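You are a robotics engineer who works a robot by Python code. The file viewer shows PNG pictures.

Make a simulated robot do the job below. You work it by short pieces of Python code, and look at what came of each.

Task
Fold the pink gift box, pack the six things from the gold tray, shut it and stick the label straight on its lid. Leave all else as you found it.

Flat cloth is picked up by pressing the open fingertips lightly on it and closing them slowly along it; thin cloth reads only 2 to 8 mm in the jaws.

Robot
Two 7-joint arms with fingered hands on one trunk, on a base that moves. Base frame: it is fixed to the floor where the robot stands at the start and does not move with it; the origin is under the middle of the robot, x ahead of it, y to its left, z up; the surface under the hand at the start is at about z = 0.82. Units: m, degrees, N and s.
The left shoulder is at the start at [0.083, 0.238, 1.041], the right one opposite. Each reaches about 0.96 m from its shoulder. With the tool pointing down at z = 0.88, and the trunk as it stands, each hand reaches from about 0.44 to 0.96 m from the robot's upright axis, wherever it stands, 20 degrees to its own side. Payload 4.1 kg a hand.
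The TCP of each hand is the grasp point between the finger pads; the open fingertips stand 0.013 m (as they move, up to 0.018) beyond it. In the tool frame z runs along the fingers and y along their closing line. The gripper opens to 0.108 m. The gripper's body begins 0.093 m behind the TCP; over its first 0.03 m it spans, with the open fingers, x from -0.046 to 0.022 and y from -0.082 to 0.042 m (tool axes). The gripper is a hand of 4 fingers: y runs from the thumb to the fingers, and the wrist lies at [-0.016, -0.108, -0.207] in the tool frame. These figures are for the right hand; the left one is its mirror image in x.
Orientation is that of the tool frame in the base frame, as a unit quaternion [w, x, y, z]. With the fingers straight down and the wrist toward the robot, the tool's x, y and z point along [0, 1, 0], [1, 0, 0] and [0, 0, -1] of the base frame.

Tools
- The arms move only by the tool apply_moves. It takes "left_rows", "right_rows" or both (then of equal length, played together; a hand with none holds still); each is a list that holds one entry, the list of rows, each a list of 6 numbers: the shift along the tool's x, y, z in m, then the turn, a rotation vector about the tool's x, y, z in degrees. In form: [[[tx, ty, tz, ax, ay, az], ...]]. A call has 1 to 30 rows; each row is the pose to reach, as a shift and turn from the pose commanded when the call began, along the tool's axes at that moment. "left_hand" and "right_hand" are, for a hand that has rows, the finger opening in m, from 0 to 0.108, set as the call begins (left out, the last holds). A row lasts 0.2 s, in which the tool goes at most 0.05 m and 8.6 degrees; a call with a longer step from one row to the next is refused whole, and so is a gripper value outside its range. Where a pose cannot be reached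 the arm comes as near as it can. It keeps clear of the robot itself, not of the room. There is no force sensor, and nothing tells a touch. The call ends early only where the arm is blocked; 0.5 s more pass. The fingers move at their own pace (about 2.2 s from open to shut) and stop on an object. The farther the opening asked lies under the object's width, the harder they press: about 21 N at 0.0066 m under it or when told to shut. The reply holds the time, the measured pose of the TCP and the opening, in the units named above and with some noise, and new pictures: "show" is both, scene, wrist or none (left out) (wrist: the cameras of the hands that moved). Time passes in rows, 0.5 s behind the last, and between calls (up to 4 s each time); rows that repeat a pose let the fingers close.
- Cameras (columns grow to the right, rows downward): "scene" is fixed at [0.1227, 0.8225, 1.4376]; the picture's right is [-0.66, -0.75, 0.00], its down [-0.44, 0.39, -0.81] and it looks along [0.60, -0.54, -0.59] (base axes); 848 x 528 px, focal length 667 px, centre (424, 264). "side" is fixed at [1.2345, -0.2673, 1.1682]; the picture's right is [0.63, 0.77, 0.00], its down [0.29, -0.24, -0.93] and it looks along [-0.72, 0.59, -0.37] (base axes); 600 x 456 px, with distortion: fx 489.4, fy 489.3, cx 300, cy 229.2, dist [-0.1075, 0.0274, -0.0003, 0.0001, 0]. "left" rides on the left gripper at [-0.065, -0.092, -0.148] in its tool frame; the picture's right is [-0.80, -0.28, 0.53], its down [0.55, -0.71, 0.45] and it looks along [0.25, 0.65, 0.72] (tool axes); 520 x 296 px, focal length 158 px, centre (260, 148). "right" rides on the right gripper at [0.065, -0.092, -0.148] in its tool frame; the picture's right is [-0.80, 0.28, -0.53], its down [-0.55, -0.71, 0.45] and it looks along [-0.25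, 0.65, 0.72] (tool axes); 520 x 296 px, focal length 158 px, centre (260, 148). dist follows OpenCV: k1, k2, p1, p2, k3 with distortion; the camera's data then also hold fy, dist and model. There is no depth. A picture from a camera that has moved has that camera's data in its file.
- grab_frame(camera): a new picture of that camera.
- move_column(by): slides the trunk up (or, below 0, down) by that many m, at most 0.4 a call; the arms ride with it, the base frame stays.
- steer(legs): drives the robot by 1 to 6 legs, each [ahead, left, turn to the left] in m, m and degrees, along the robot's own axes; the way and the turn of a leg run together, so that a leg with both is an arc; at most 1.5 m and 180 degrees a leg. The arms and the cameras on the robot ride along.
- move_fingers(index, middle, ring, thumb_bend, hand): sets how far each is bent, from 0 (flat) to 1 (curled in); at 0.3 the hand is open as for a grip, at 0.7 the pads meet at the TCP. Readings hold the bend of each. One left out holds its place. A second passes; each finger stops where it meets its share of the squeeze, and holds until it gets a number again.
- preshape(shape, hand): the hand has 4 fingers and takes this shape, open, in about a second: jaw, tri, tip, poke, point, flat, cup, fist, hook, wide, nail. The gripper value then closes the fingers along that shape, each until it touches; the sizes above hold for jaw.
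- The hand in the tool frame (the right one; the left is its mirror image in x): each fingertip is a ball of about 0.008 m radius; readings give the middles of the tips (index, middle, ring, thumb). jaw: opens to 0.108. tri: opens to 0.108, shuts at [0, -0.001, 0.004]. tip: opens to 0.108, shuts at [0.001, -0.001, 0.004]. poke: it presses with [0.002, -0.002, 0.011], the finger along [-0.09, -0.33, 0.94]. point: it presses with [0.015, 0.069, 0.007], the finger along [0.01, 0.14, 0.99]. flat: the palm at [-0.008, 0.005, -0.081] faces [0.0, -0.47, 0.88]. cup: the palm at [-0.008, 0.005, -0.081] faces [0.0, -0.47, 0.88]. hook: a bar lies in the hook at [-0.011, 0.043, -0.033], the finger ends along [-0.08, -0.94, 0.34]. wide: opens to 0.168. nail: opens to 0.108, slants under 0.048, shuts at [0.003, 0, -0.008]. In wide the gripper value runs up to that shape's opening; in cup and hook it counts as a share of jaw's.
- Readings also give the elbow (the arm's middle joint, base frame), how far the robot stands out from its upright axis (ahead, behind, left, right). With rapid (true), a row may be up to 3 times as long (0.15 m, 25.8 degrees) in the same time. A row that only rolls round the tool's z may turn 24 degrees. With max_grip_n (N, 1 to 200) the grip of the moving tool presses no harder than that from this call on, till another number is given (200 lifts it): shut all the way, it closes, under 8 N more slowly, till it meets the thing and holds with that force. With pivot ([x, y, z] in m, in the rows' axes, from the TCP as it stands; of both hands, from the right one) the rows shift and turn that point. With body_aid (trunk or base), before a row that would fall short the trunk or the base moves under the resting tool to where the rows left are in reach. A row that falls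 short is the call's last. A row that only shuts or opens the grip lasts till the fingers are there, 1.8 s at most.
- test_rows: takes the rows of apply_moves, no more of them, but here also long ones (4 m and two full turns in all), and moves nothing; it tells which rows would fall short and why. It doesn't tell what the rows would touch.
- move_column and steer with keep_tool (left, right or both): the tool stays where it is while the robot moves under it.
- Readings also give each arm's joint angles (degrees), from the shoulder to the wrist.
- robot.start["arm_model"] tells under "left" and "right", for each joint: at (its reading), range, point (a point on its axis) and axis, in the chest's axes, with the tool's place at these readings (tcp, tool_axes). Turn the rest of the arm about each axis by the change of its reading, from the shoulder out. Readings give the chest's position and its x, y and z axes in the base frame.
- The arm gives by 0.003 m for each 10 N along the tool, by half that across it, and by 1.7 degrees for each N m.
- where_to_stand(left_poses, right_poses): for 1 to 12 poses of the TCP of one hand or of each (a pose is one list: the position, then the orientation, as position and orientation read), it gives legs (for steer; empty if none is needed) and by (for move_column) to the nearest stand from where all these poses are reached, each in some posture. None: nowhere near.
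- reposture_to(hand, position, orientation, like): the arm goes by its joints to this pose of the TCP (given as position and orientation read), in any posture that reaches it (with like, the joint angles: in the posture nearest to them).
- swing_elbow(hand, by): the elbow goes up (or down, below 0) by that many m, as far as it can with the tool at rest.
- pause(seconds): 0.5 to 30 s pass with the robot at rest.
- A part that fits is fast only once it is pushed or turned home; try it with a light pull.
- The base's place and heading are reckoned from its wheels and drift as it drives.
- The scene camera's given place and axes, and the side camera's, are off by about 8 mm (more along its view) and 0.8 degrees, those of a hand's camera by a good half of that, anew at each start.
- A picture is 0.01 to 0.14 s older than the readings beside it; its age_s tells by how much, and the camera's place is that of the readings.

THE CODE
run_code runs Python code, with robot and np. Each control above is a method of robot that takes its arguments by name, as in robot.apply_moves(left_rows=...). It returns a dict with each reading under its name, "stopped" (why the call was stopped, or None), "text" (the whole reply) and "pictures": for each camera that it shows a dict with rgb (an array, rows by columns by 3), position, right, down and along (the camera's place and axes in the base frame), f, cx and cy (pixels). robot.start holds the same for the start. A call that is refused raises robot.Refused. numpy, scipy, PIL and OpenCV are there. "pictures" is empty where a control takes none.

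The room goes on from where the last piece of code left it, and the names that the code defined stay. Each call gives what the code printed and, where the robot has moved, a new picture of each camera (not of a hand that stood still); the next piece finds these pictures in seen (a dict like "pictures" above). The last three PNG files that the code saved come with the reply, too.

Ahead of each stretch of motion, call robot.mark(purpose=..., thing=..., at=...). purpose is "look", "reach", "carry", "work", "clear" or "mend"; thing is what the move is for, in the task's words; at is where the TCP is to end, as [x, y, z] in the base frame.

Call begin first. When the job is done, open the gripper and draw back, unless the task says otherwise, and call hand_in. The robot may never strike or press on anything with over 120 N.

Request:
begin()

```text
The code runs in /workdir/runs/start0.
clock: 0.0
left_position: [0.5741, 0.3523, 0.9452]
left_orientation: [0.0, 0.708, 0.707, -0.001]
left_grip_width: 0.1077
left_shape: jaw
left_bend: [0.3, 0.3, 0.3, 0.3]
left_fingertips: [[-0.009, 0.0604, 0.0035], [0.0105, 0.062, 0.0041], [0.0276, 0.0616, -0.001], [0.0065, -0.0609, 0.0018]]
left_joint angles: [38.2, 52.9, -2.1, 129.7, 55.5, -113.1, 43.7]
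left_elbow: [0.3005, 0.5166, 0.8939]
right_position: [0.5551, -0.0804, 1.0218]
right_orientation: [0.0, 0.707, 0.707, 0.0]
right_grip_width: 0.1075
right_shape: jaw
right_bend: [0.3, 0.3, 0.3, 0.3]
right_fingertips: [[0.0081, 0.0614, 0.0042], [-0.0098, 0.0623, 0.0037], [-0.0287, 0.0613, 0.0001], [-0.0068, -0.0606, 0.002]]
right_joint angles: [93.8, 54.0, -54.2, 109.2, -105.8, 98.2, -108.1]
right_elbow: [0.4134, -0.4175, 1.1593]
trunk travel left (down, up): [-0.543, 0.397]
robot x, y, heading: [-0.0004, 0.0025, -0.1]
stands out: [0.656, 0.289, 0.602, 0.492]
chest position: [0.0037, 0.001, 1.0366]
chest axes: [[1.0, 0.0, -0.004], [0.0, 1.0, -0.0008], [0.004, 0.0008, 1.0]]
at 0 s; pictures: scene, right, left, side
```

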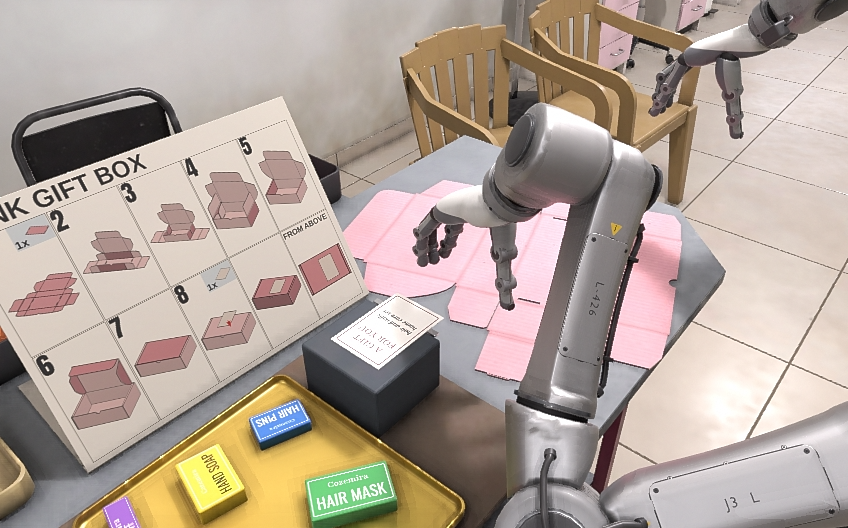

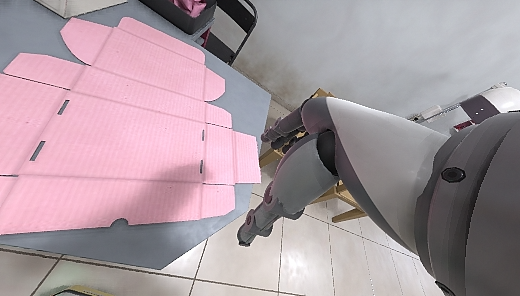

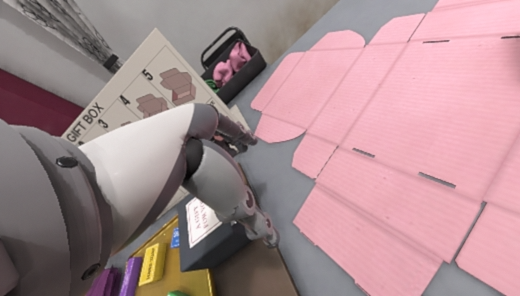

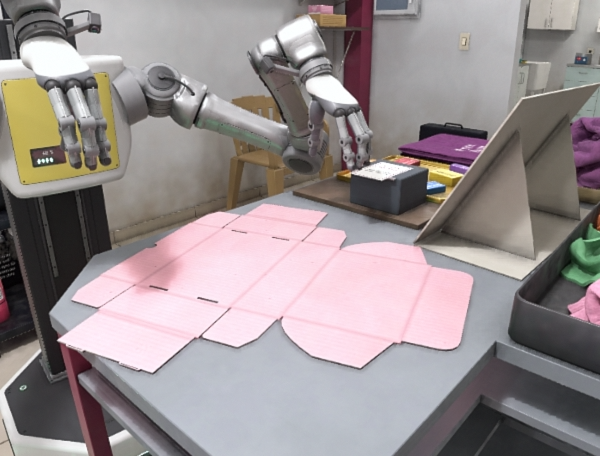

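```python
import cv2, json
from PIL import Image
print(robot.start.keys())
print(robot.start['text'])
P=robot.start['pictures']
for k,v in P.items():
    print(k,{a:(b if a!='rgb' else b.shape) for a,b in v.items()})
print(robot.start['arm_model'])
def save(img,name,s=2,crop=None):
    if crop is not None:
        x0,y0,x1,y1=crop; img=img[y0:y1,x0:x1]
    im=cv2.resize(np.ascontiguousarray(img),None,fx=s,fy=s,interpolation=cv2.INTER_CUBIC)
    Image.fromarray(im).save(name)
save(P['scene']['rgb'],'a.png',4,(0,90,380,480))
save(P['side']['rgb'],'b.png',2.5)
save(P['scene']['rgb'],'c.png',2)
```

```text
dict_keys(['stopped', 'text', 'clock', 'left_position', 'left_orientation', 'left_grip_width', 'left_shape', 'left_bend', 'left_fingertips', 'left_joint angles', 'left_elbow', 'right_position', 'right_orientation', 'right_grip_width', 'right_shape', 'right_bend', 'right_fingertips', 'right_joint angles', 'right_elbow', 'trunk travel left (down, up)', 'robot x, y, heading', 'stands out', 'chest position', 'chest axes', 'pictures', 'arm_model'])
clock: 0.0
left_position: [0.5741, 0.3523, 0.9452]
left_orientation: [0.0, 0.708, 0.707, -0.001]
left_grip_width: 0.1077
left_shape: jaw
left_bend: [0.3, 0.3, 0.3, 0.3]
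left_fingertips: [[-0.009, 0.0604, 0.0035], [0.0105, 0.062, 0.0041], [0.0276, 0.0616, -0.001], [0.0065, -0.0609, 0.0018]]
left_joint angles: [38.2, 52.9, -2.1, 129.7, 55.5, -113.1, 43.7]
left_elbow: [0.3005, 0.5166, 0.8939]
right_position: [0.5551, -0.0804, 1.0218]
right_orientation: [0.0, 0.707, 0.707, 0.0]
right_grip_width: 0.1075
right_shape: jaw
right_bend: [0.3, 0.3, 0.3, 0.3]
right_fingertips: [[0.0081, 0.0614, 0.0042], [-0.0098, 0.0623, 0.0037], [-0.0287, 0.0613, 0.0001], [-0.0068, -0.0606, 0.002]]
right_joint angles: [93.8, 54.0, -54.2, 109.2, -105.8, 98.2, -108.1]
right_elbow: [0.4134, -0.4175, 1.1593]
trunk travel left (down, up): [-0.543, 0.397]
robot x, y, heading: [-0.0004, 0.0025, -0.1]
stands out: [0.656, 0.289, 0.602, 0.492]
chest position: [0.0037, 0.001, 1.0366]
chest axes: [[1.0, 0.0, -0.004], [0.0, 1.0, -0.0008], [0.004, 0.0008, 1.0]]
scene {'position': array([0.1227, 0.8225, 1.4376]), 'right': array([-0.6627, -0.7489,  0.    ]), 'down': array([-0.4419,  0.391 , -0.8074]), 'along': array([ 0.6046, -0.535 , -0.5901]), 'f': 667.4, 'cx': 424.0, 'cy': 264.0, 'age_s': 0.091, 'rgb': (528, 848, 3)}
right {'position': array([ 0.4641, -0.017 ,  1.1693]), 'right': array([ 0.2839, -0.7964,  0.5339]), 'down': array([-0.7056, -0.5506, -0.4461]), 'along': array([ 0.6492, -0.2501, -0.7183]), 'f': 157.6, 'cx': 260.0, 'cy': 148.0, 'age_s': 0.014, 'rgb': (296, 520, 3)}
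left {'position': array([0.4815, 0.2865, 1.0933]), 'right': array([-0.2845, -0.7983, -0.5308]), 'down': array([-0.7064,  0.5489, -0.4467]), 'along': array([ 0.648 ,  0.2479, -0.7201]), 'f': 157.6, 'cx': 260.0, 'cy': 148.0, 'age_s': 0.047, 'rgb': (296, 520, 3)}
side {'position': array([ 1.2345, -0.2673,  1.1682]), 'right': array([0.6322, 0.7748, 0.    ]), 'down': array([ 0.2884, -0.2353, -0.9282]), 'along': array([-0.7191,  0.5868, -0.3722]), 'f': 489.4, 'cx': 300.0, 'cy': 229.2, 'fy': 489.3, 'dist': array([-1.075e-01,  2.740e-02, -3.000e-04,  1.000e-04,  0.000e+00]), 'model': 'radial', 'age_s': 0.035, 'rgb': (456, 600, 3)}
{'left': {'at': [38.17, 52.9, -2.08, 129.69, 55.45, -113.08, 43.66], 'range': [[-66.0, 170.0], [-23.0, 147.0], [-147.0, 147.0], [2.0, 144.0], [-164.0, 164.0], [-115.0, 115.0], [-172.0, 172.0]], 'point': [[0.0658, 0.1648, 0.0007], [0.0793, 0.237, 0.0053], [0.1371, 0.3228, -0.0447], [0.2972, 0.5164, -0.1433], [0.3562, 0.4632, -0.0668], [0.4573, 0.3677, 0.121], [0.4907, 0.3678, 0.0773]], 'axis': [[0.0012, -0.9551, -0.2963], [0.7838, -0.1831, 0.5934], [-0.5036, -0.7466, 0.4347], [0.3347, -0.6325, -0.6985], [-0.2912, 0.6355, -0.715], [-0.5483, -0.7234, -0.4196], [-0.607, -0.0009, 0.7947]], 'slides': [False, False, False, False, False, False, False], 'tcp': [0.5669, 0.3517, -0.0852], 'tool_axes': [[-0.0005, 1.0, 0.0007], [1.0, 0.0005, 0.0065], [0.0065, 0.0007, -1.0]]}, 'right': {'at': [93.8, 54.05, -54.23, 109.22, -105.79, 98.17, -108.13], 'range': [[-66.0, 170.0], [-23.0, 147.0], [-147.0, 147.0], [2.0, 144.0], [-164.0, 164.0], [-115.0, 115.0], [-172.0, 172.0]], 'point': [[0.0658, -0.1665, 0.0004], [0.0874, -0.2332, 0.0226], [0.179, -0.2973, 0.0491], [0.4068, -0.4214, 0.1235], [0.4519, -0.3304, 0.1662], [0.4382, -0.0989, 0.196], [0.4716, -0.0989, 0.1524]], 'axis':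 [[-0.0012, -0.9556, 0.2948], [0.07, -0.2941, -0.9532], [0.7975, -0.5576, 0.2306], [-0.4071, -0.2151, 0.8877], [0.1581, 0.9406, 0.3004], [-0.7549, 0.3112, -0.5773], [0.6076, 0.0005, -0.7942]], 'slides': [False, False, False, False, False, False, False], 'tcp': [0.5479, -0.0826, -0.0101], 'tool_axes': [[-0.0002, 1.0, 0.0004], [1.0, 0.0002, 0.0073], [0.0073, 0.0005, -1.0]]}}
at 0 s; pictures: a.png, b.png, c.png
```

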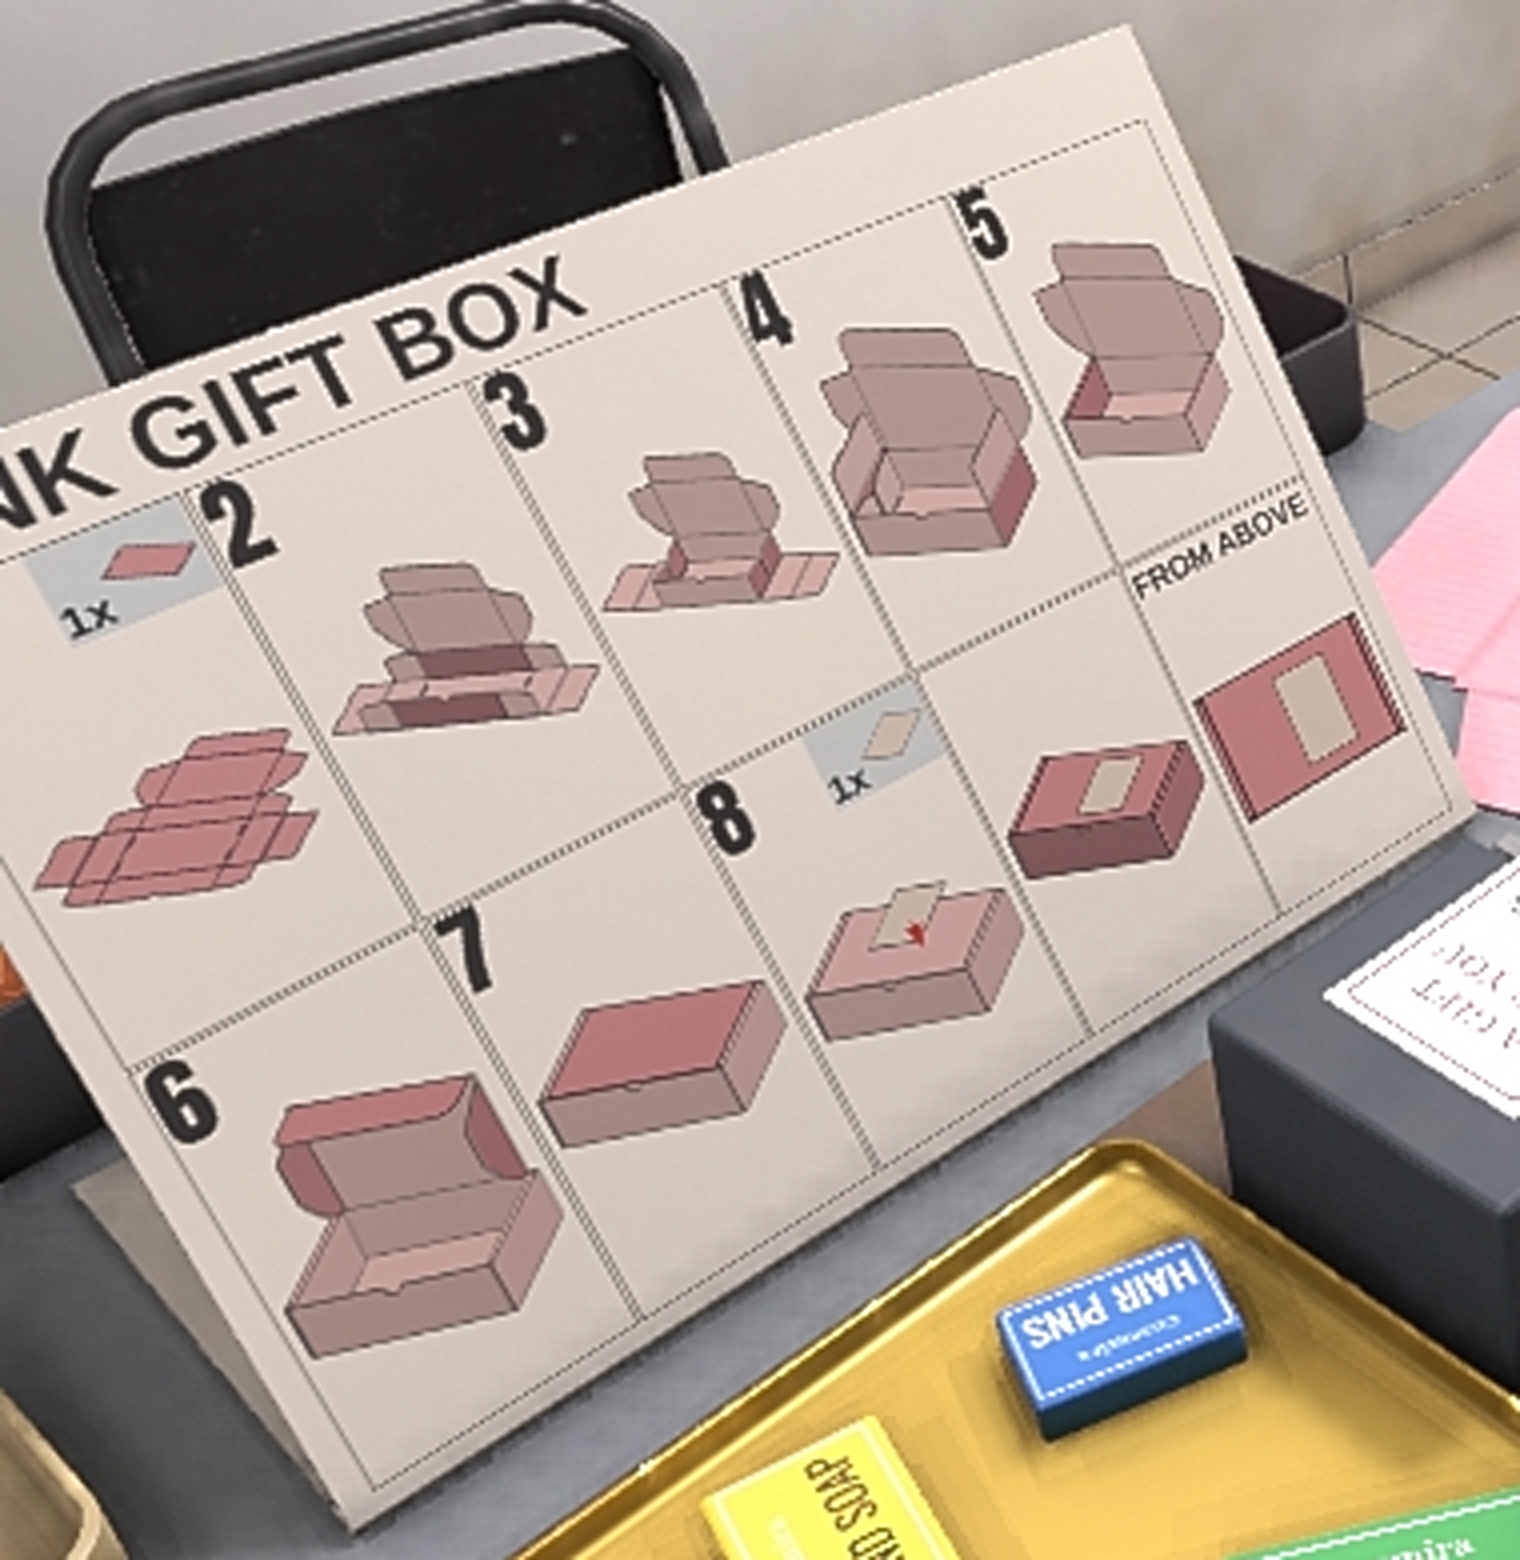

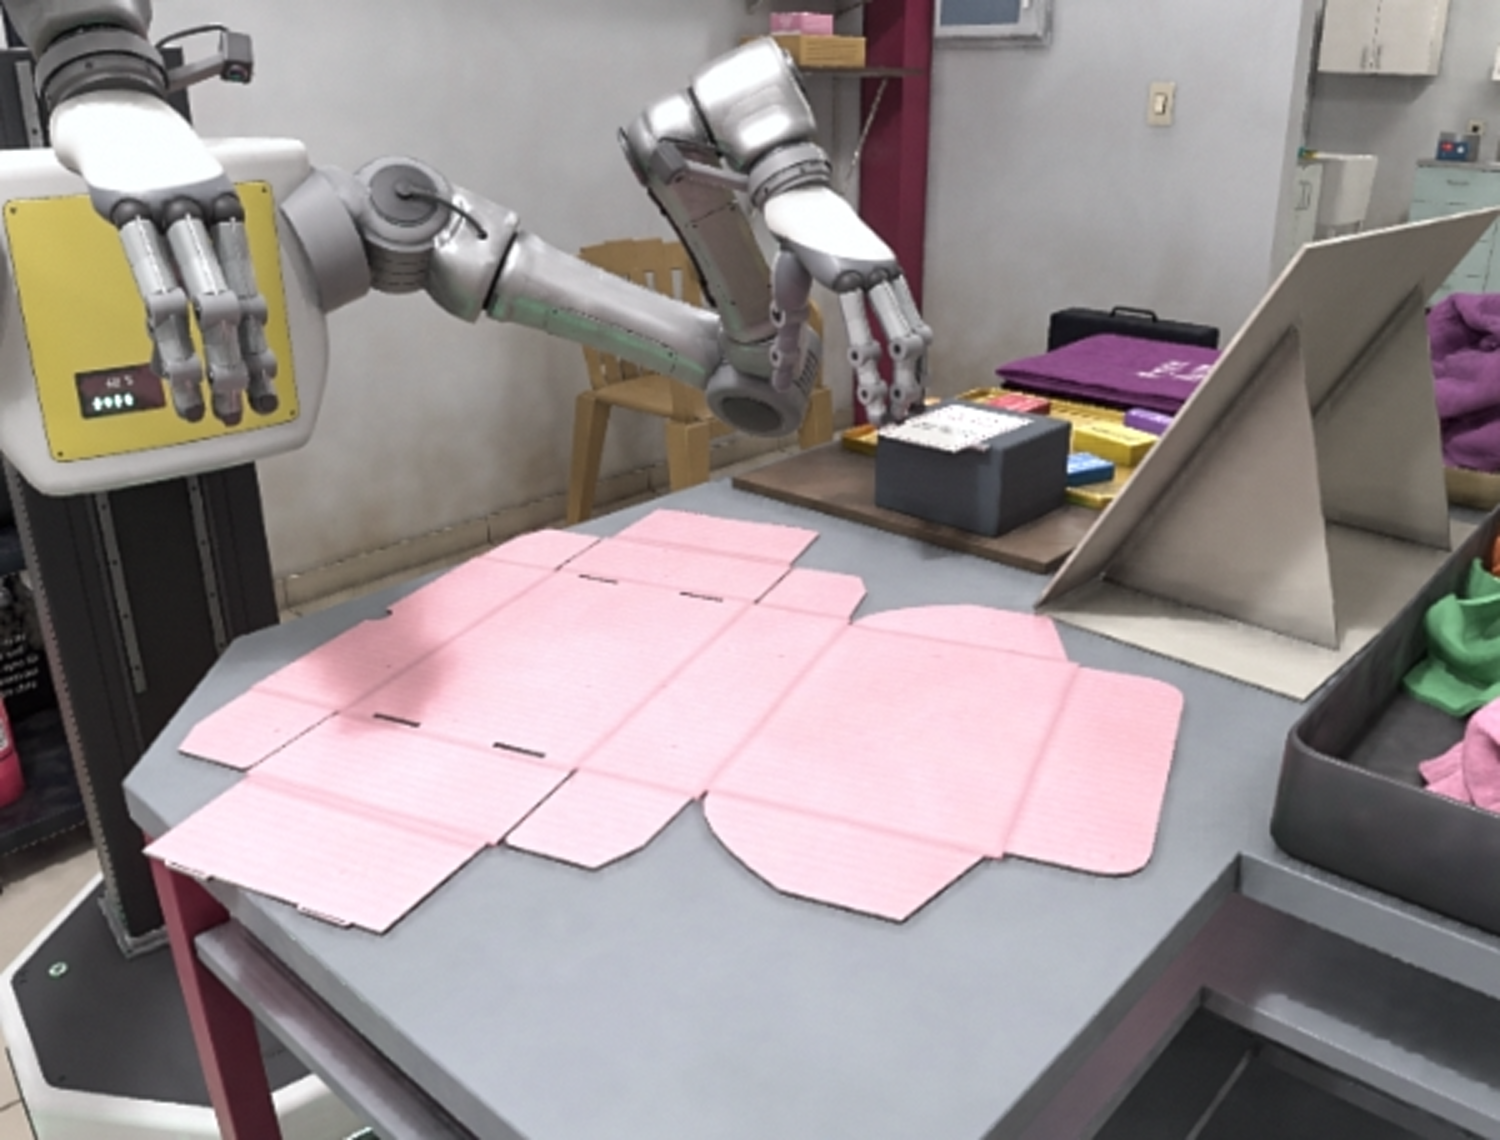

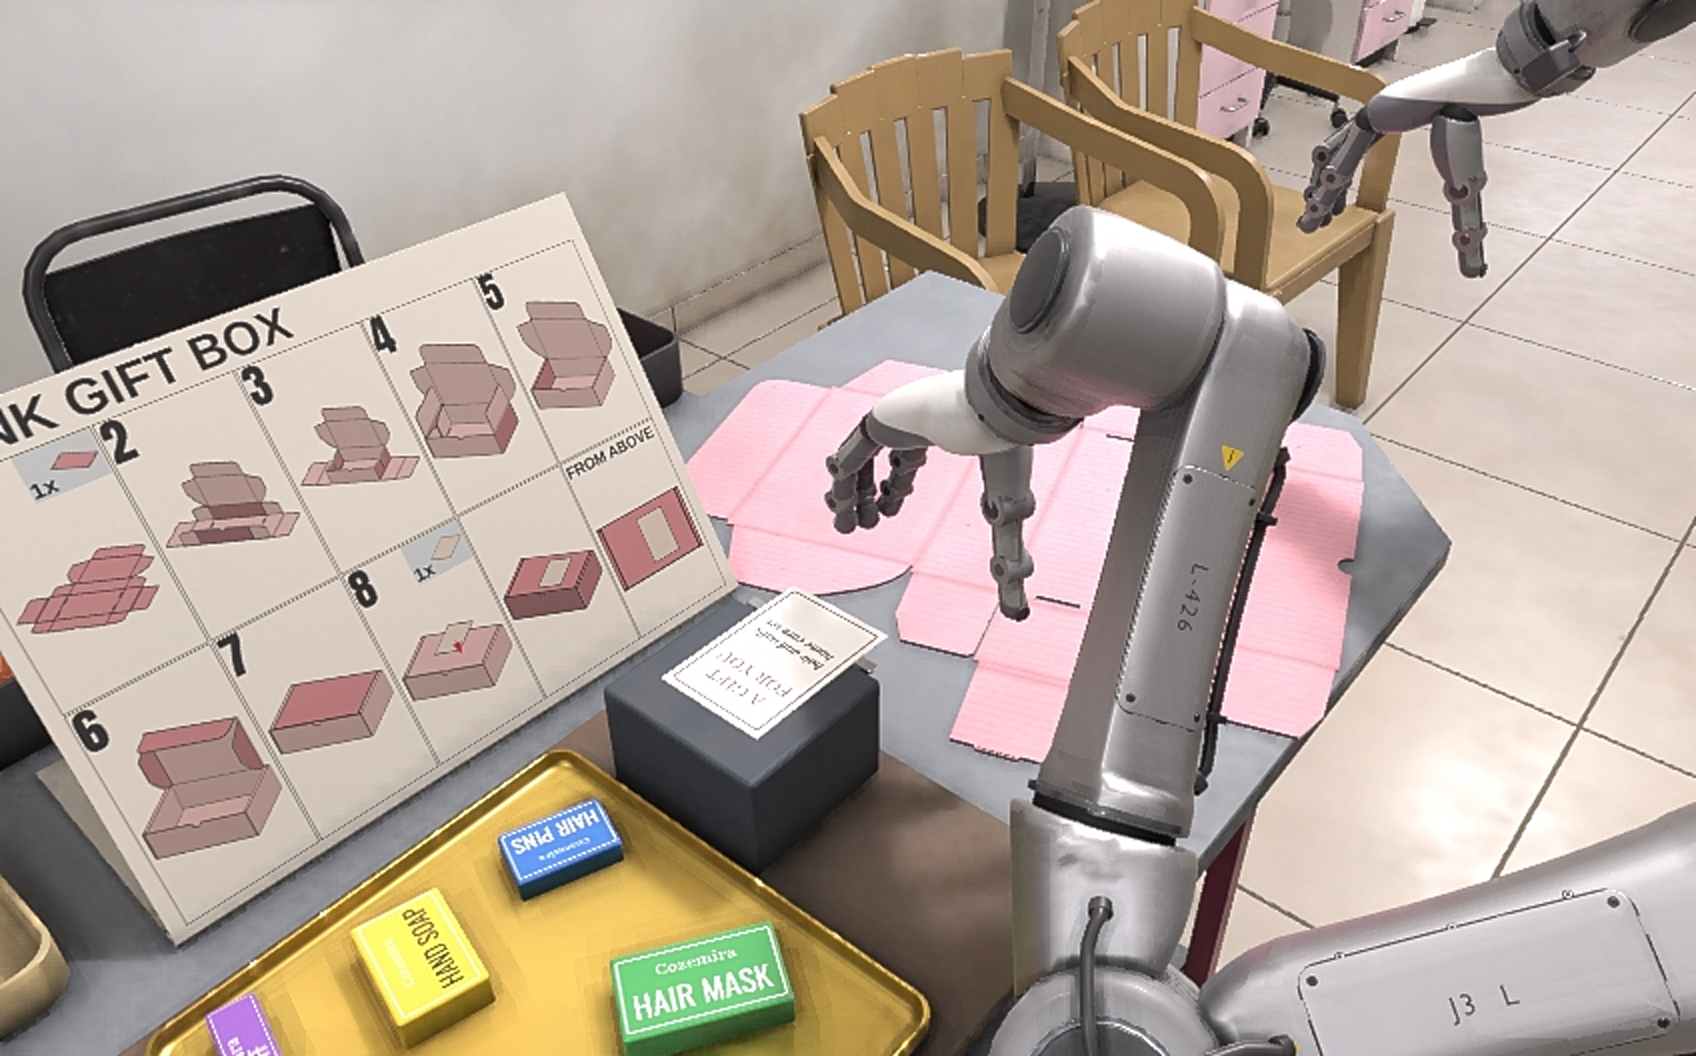

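```python
def avg(cam,n=6):
    fs=[robot.grab_frame(camera=cam)['pictures'][cam] for i in range(n)]
    c=dict(fs[-1]); c['rgb']=np.mean([f['rgb'].astype(np.float32) for f in fs],0).round().astype(np.uint8)
    for k in ['position','right','down','along']: c[k]=np.mean([f[k] for f in fs],0)
    return c
def proj(c,X):
    X=np.asarray(X,float); d=X-c['position']
    z=d@c['along']; x=d@c['right']/z; y=d@c['down']/z
    if 'dist' in c:
        k1,k2,p1,p2,k3=c['dist']; r2=x*x+y*y; f=1+k1*r2+k2*r2**2+k3*r2**3
        x,y=x*f+2*p1*x*y+p2*(r2+2*x*x), y*f+p1*(r2+2*y*y)+2*p2*x*y
    return np.stack([c['cx']+c['f']*x,c['cy']+c.get('fy',c['f'])*y],-1)
def ray(c,u,v):
    x=(u-c['cx'])/c['f']; y=(v-c['cy'])/c.get('fy',c['f'])
    if 'dist' in c:
        p=cv2.undistortPoints(np.array([[[x,y]]],float),np.eye(3),np.array(c['dist']))[0,0]; x,y=p
    d=c['along']+x*c['right']+y*c['down']; return d/np.linalg.norm(d)
def onz(c,u,v,z):
    d=ray(c,u,v); return c['position']+d*(z-c['position'][2])/d[2]
def tri(obs):
    A=np.zeros((3,3));b=np.zeros(3)
    for c,u,v in obs:
        d=ray(c,u,v);M=np.eye(3)-np.outer(d,d);A+=M;b+=M@c['position']
    X=np.linalg.solve(A,b)
    return X,[np.round(proj(c,X)-[u,v],1) for c,u,v in obs]
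def top(c,z,x0,x1,y0,y1,res=0.0006,grid=0.05):
    xs=np.arange(x1,x0,-res); ys=np.arange(y1,y0,-res)
    X,Y=np.meshgrid(xs,ys,indexing='ij'); Pp=np.stack([X,Y,np.full_like(X,z)],-1)
    uv=proj(c,Pp).astype(np.float32)
    im=cv2.remap(c['rgb'],uv[...,0],uv[...,1],cv2.INTER_CUBIC)
    im[((Pp-c['position'])@c['along'])<=0]=0
    if grid:
        for x in np.arange(np.ceil(x0/grid)*grid,x1,grid):
            r=int(round((x1-x)/res)); cv2.line(im,(0,r),(12,r),(0,0,255),1); cv2.putText(im,'%.2f'%x,(14,r+4),0,0.45,(0,0,255),1)
            for y in np.arange(np.ceil(y0/grid)*grid,y1,grid):
                q=int(round((y1-y)/res)); cv2.drawMarker(im,(q,r),(0,0,255),0,7,1)
        for y in np.arange(np.ceil(y0/grid)*grid,y1,grid):
            q=int(round((y1-y)/res)); cv2.putText(im,'%.2f'%y,(q-15,14),0,0.45,(0,0,255),1)
    return im
C0={k:avg(k) for k in ['scene','side','left','right']}
Image.fromarray(top(C0['side'],0.82,0.3,1.05,-0.3,0.5)).save('a.png')
Image.fromarray(top(C0['right'],0.82,0.3,1.05,-0.3,0.5)).save('b.png')
Image.fromarray(top(C0['scene'],0.82,0.2,1.05,-0.3,0.9,0.0008)).save('c.png')
```

```text
at 0 s; pictures: a.png, b.png, c.png
```

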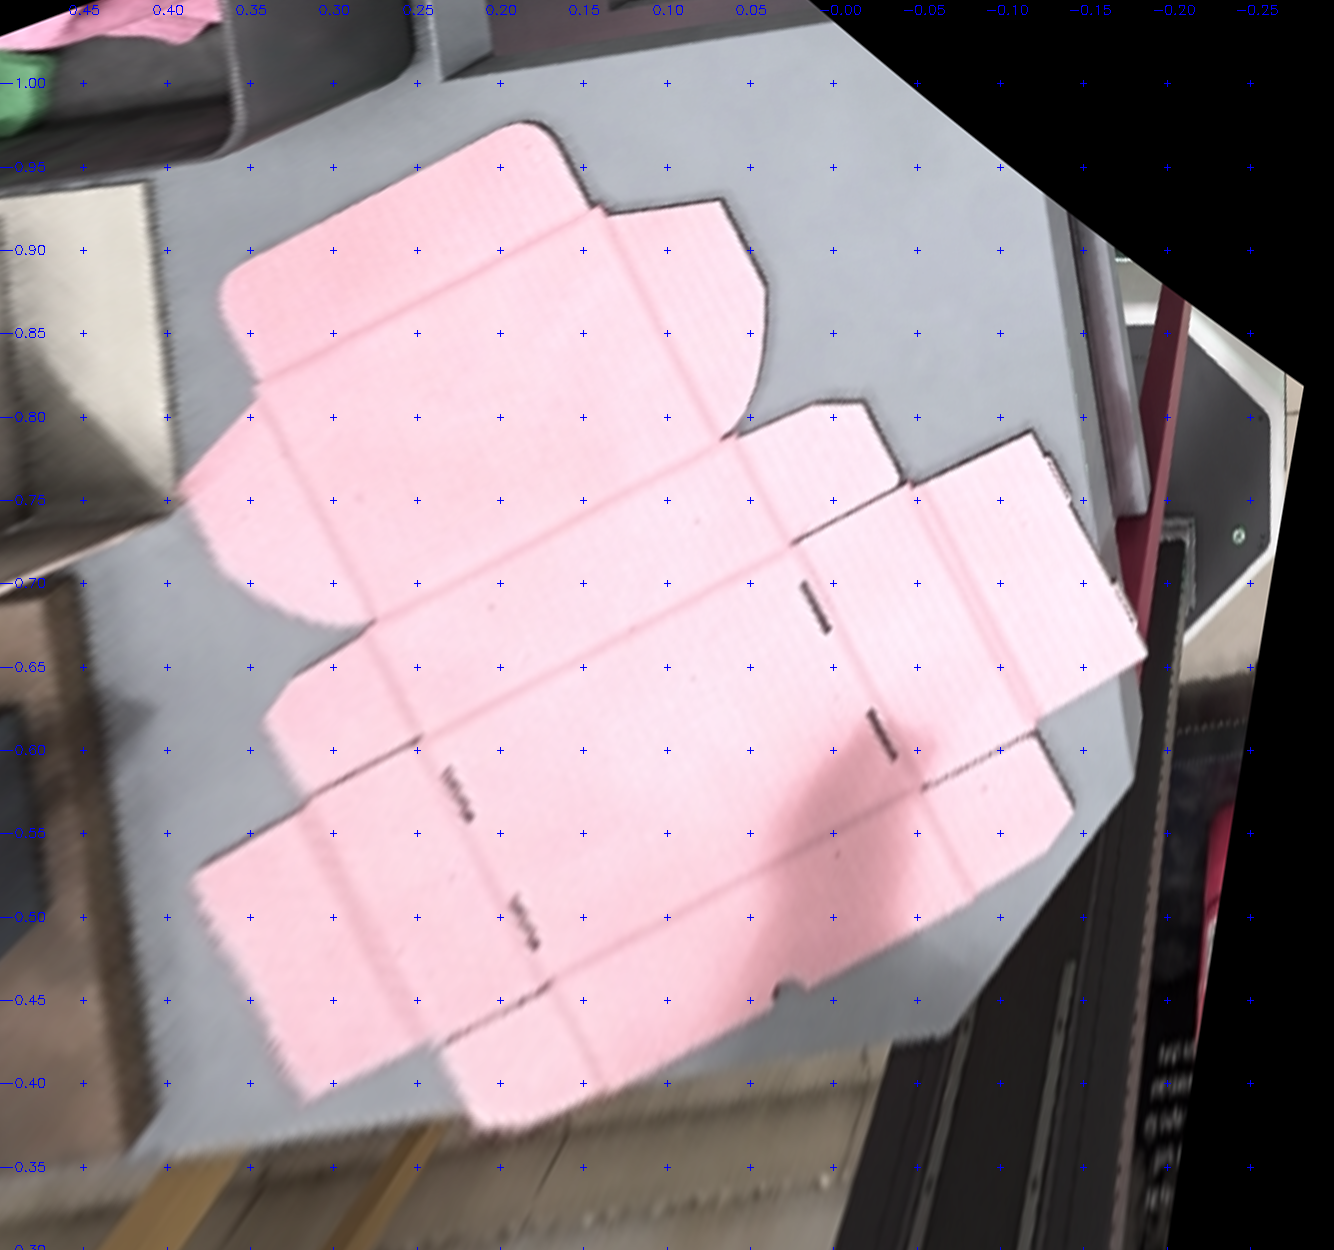

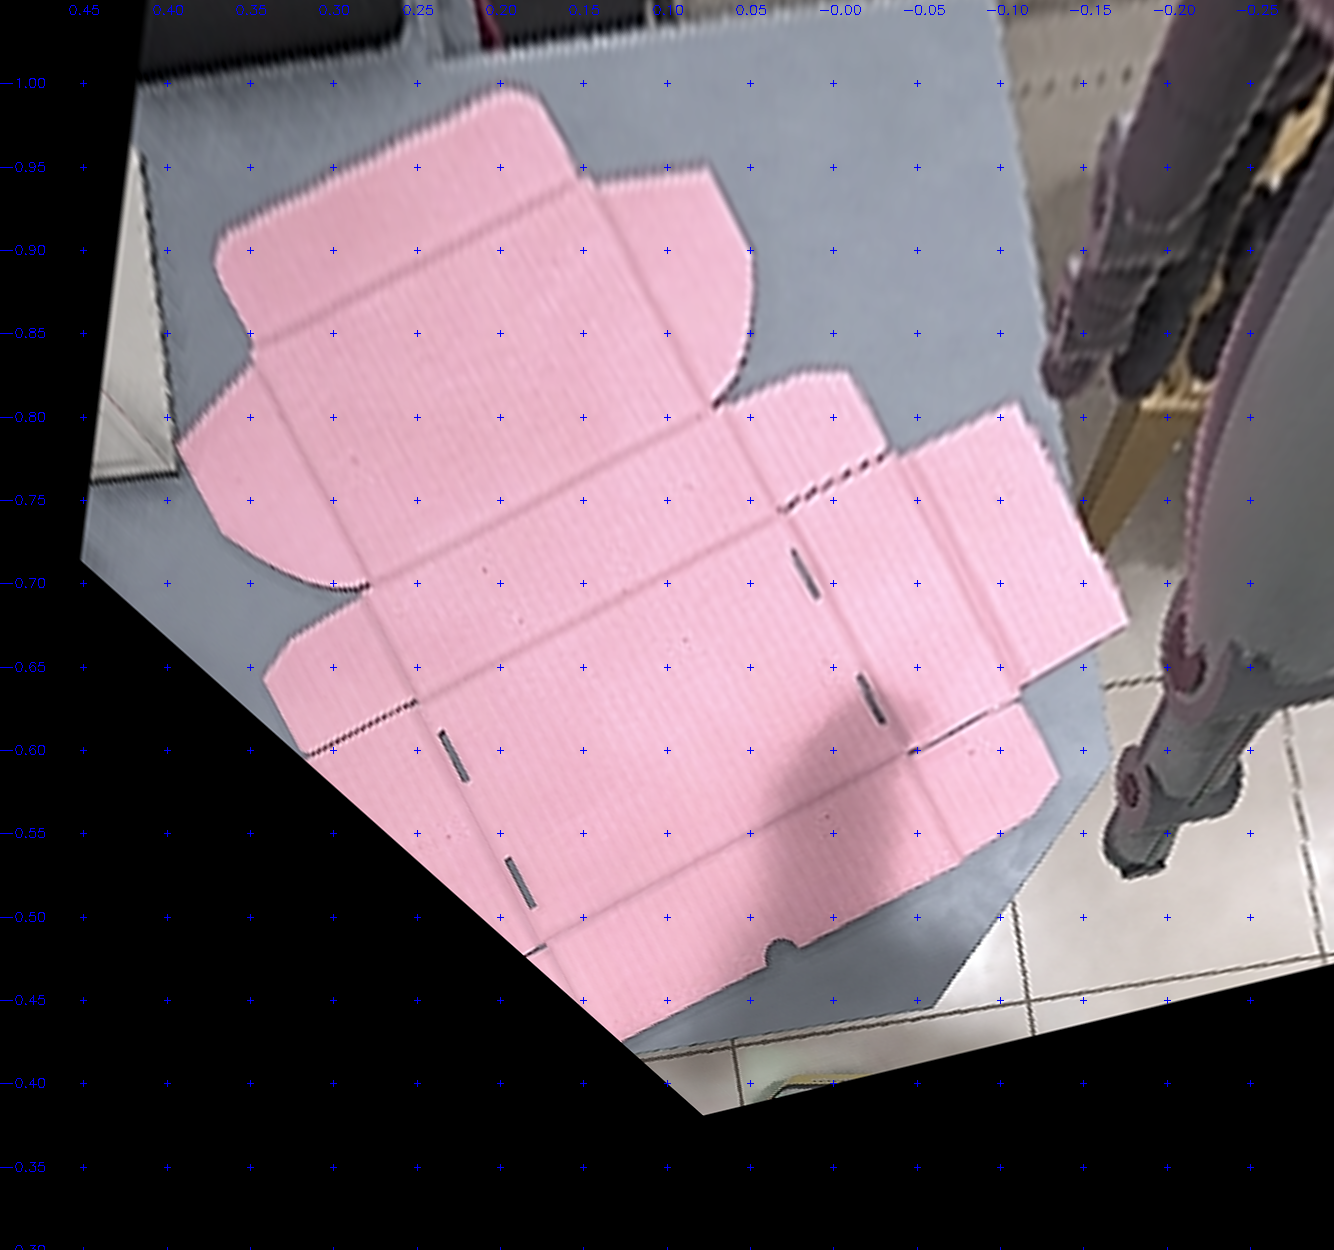

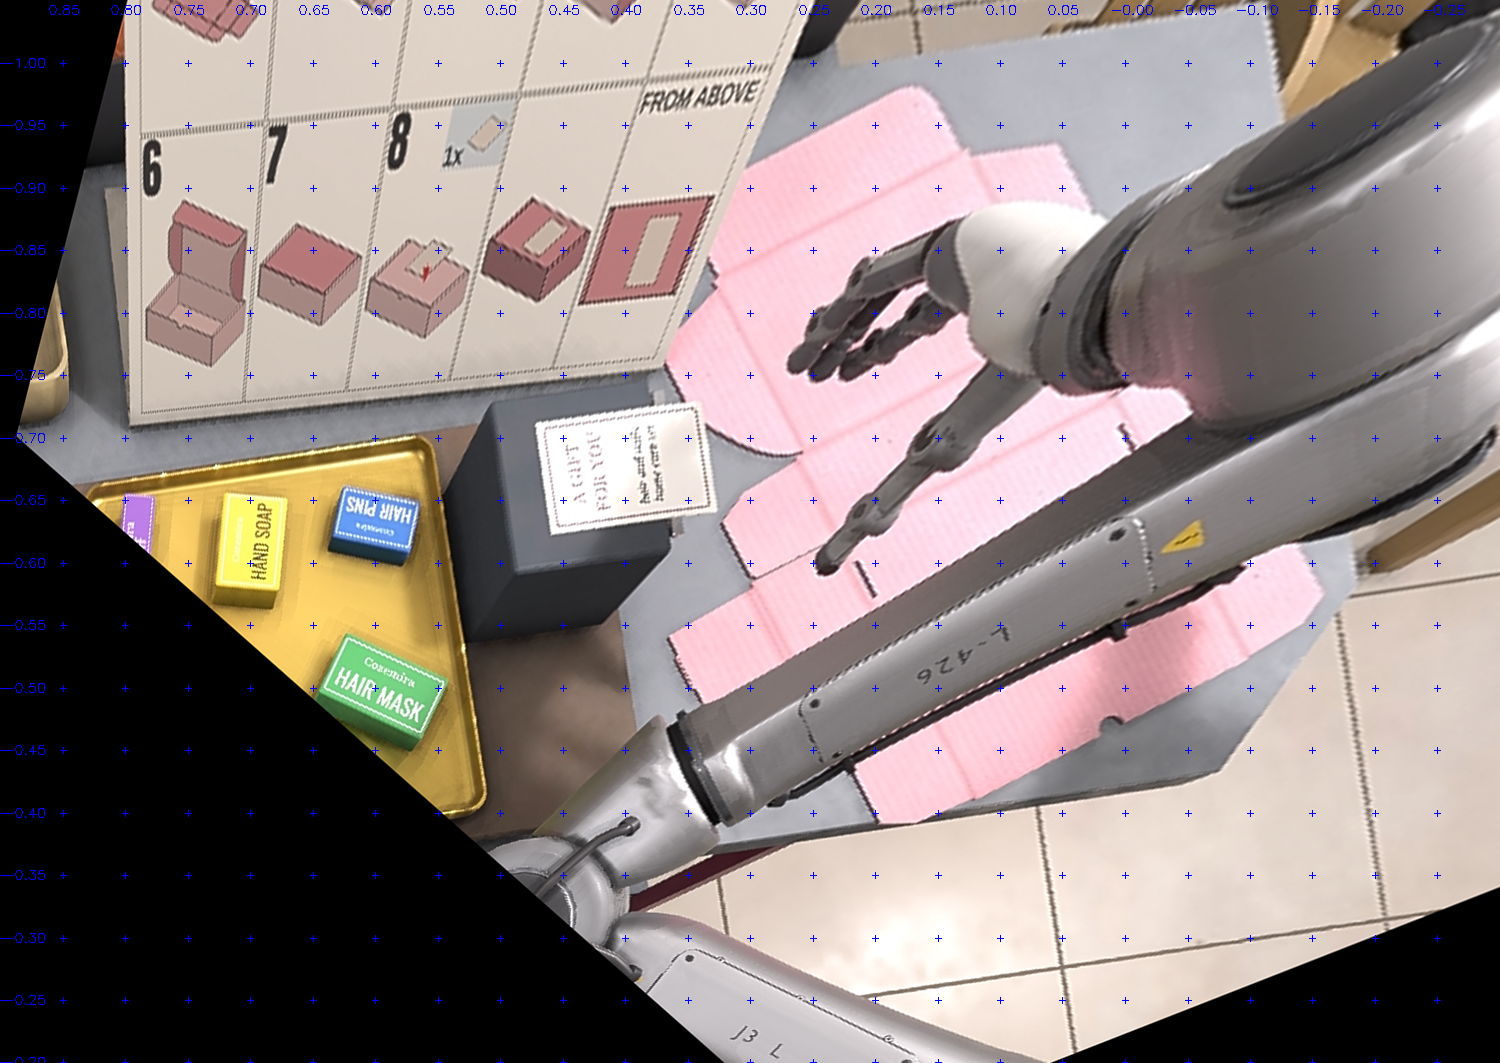

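```python
def zoom(c,name,crop,s,pts=None,step=20,gamma=None):
    img=c['rgb'] if isinstance(c,dict) else c
    x0,y0,x1,y1=crop; im=img[y0:y1,x0:x1]
    if gamma: im=(255*(im/255.)**gamma).astype(np.uint8)
    im=cv2.resize(np.ascontiguousarray(im),None,fx=s,fy=s,interpolation=cv2.INTER_CUBIC)
    # pixel coordinate convention: continuous, pixel i centre = i
    f=lambda u,v:(int(round((u-x0+0.5)*s-0.5)),int(round((v-y0+0.5)*s-0.5)))
    for u in range(int(np.ceil(x0/step)*step),x1,step):
        a=f(u,y0)[0]; cv2.line(im,(a,0),(a,8),(0,0,255),1); cv2.putText(im,str(u),(a-12,20),0,0.4,(0,0,255),1)
    for v in range(int(np.ceil(y0/step)*step),y1,step):
        b=f(x0,v)[1]; cv2.line(im,(0,b),(8,b),(0,0,255),1); cv2.putText(im,str(v),(10,b+4),0,0.4,(0,0,255),1)
    if pts is not None:
        for p in pts: cv2.drawMarker(im,f(*p),(0,255,0),0,9,1)
    if name: Image.fromarray(im).save(name)
    return im
zoom(C0['side'],'a.png',(40,180,490,390),4)
zoom(C0['right'],'b.png',(0,0,300,280),5)
zoom(C0['left'],'c.png',(220,0,520,296),5)
```

```text
at 0 s; pictures: a.png, b.png, c.png
```

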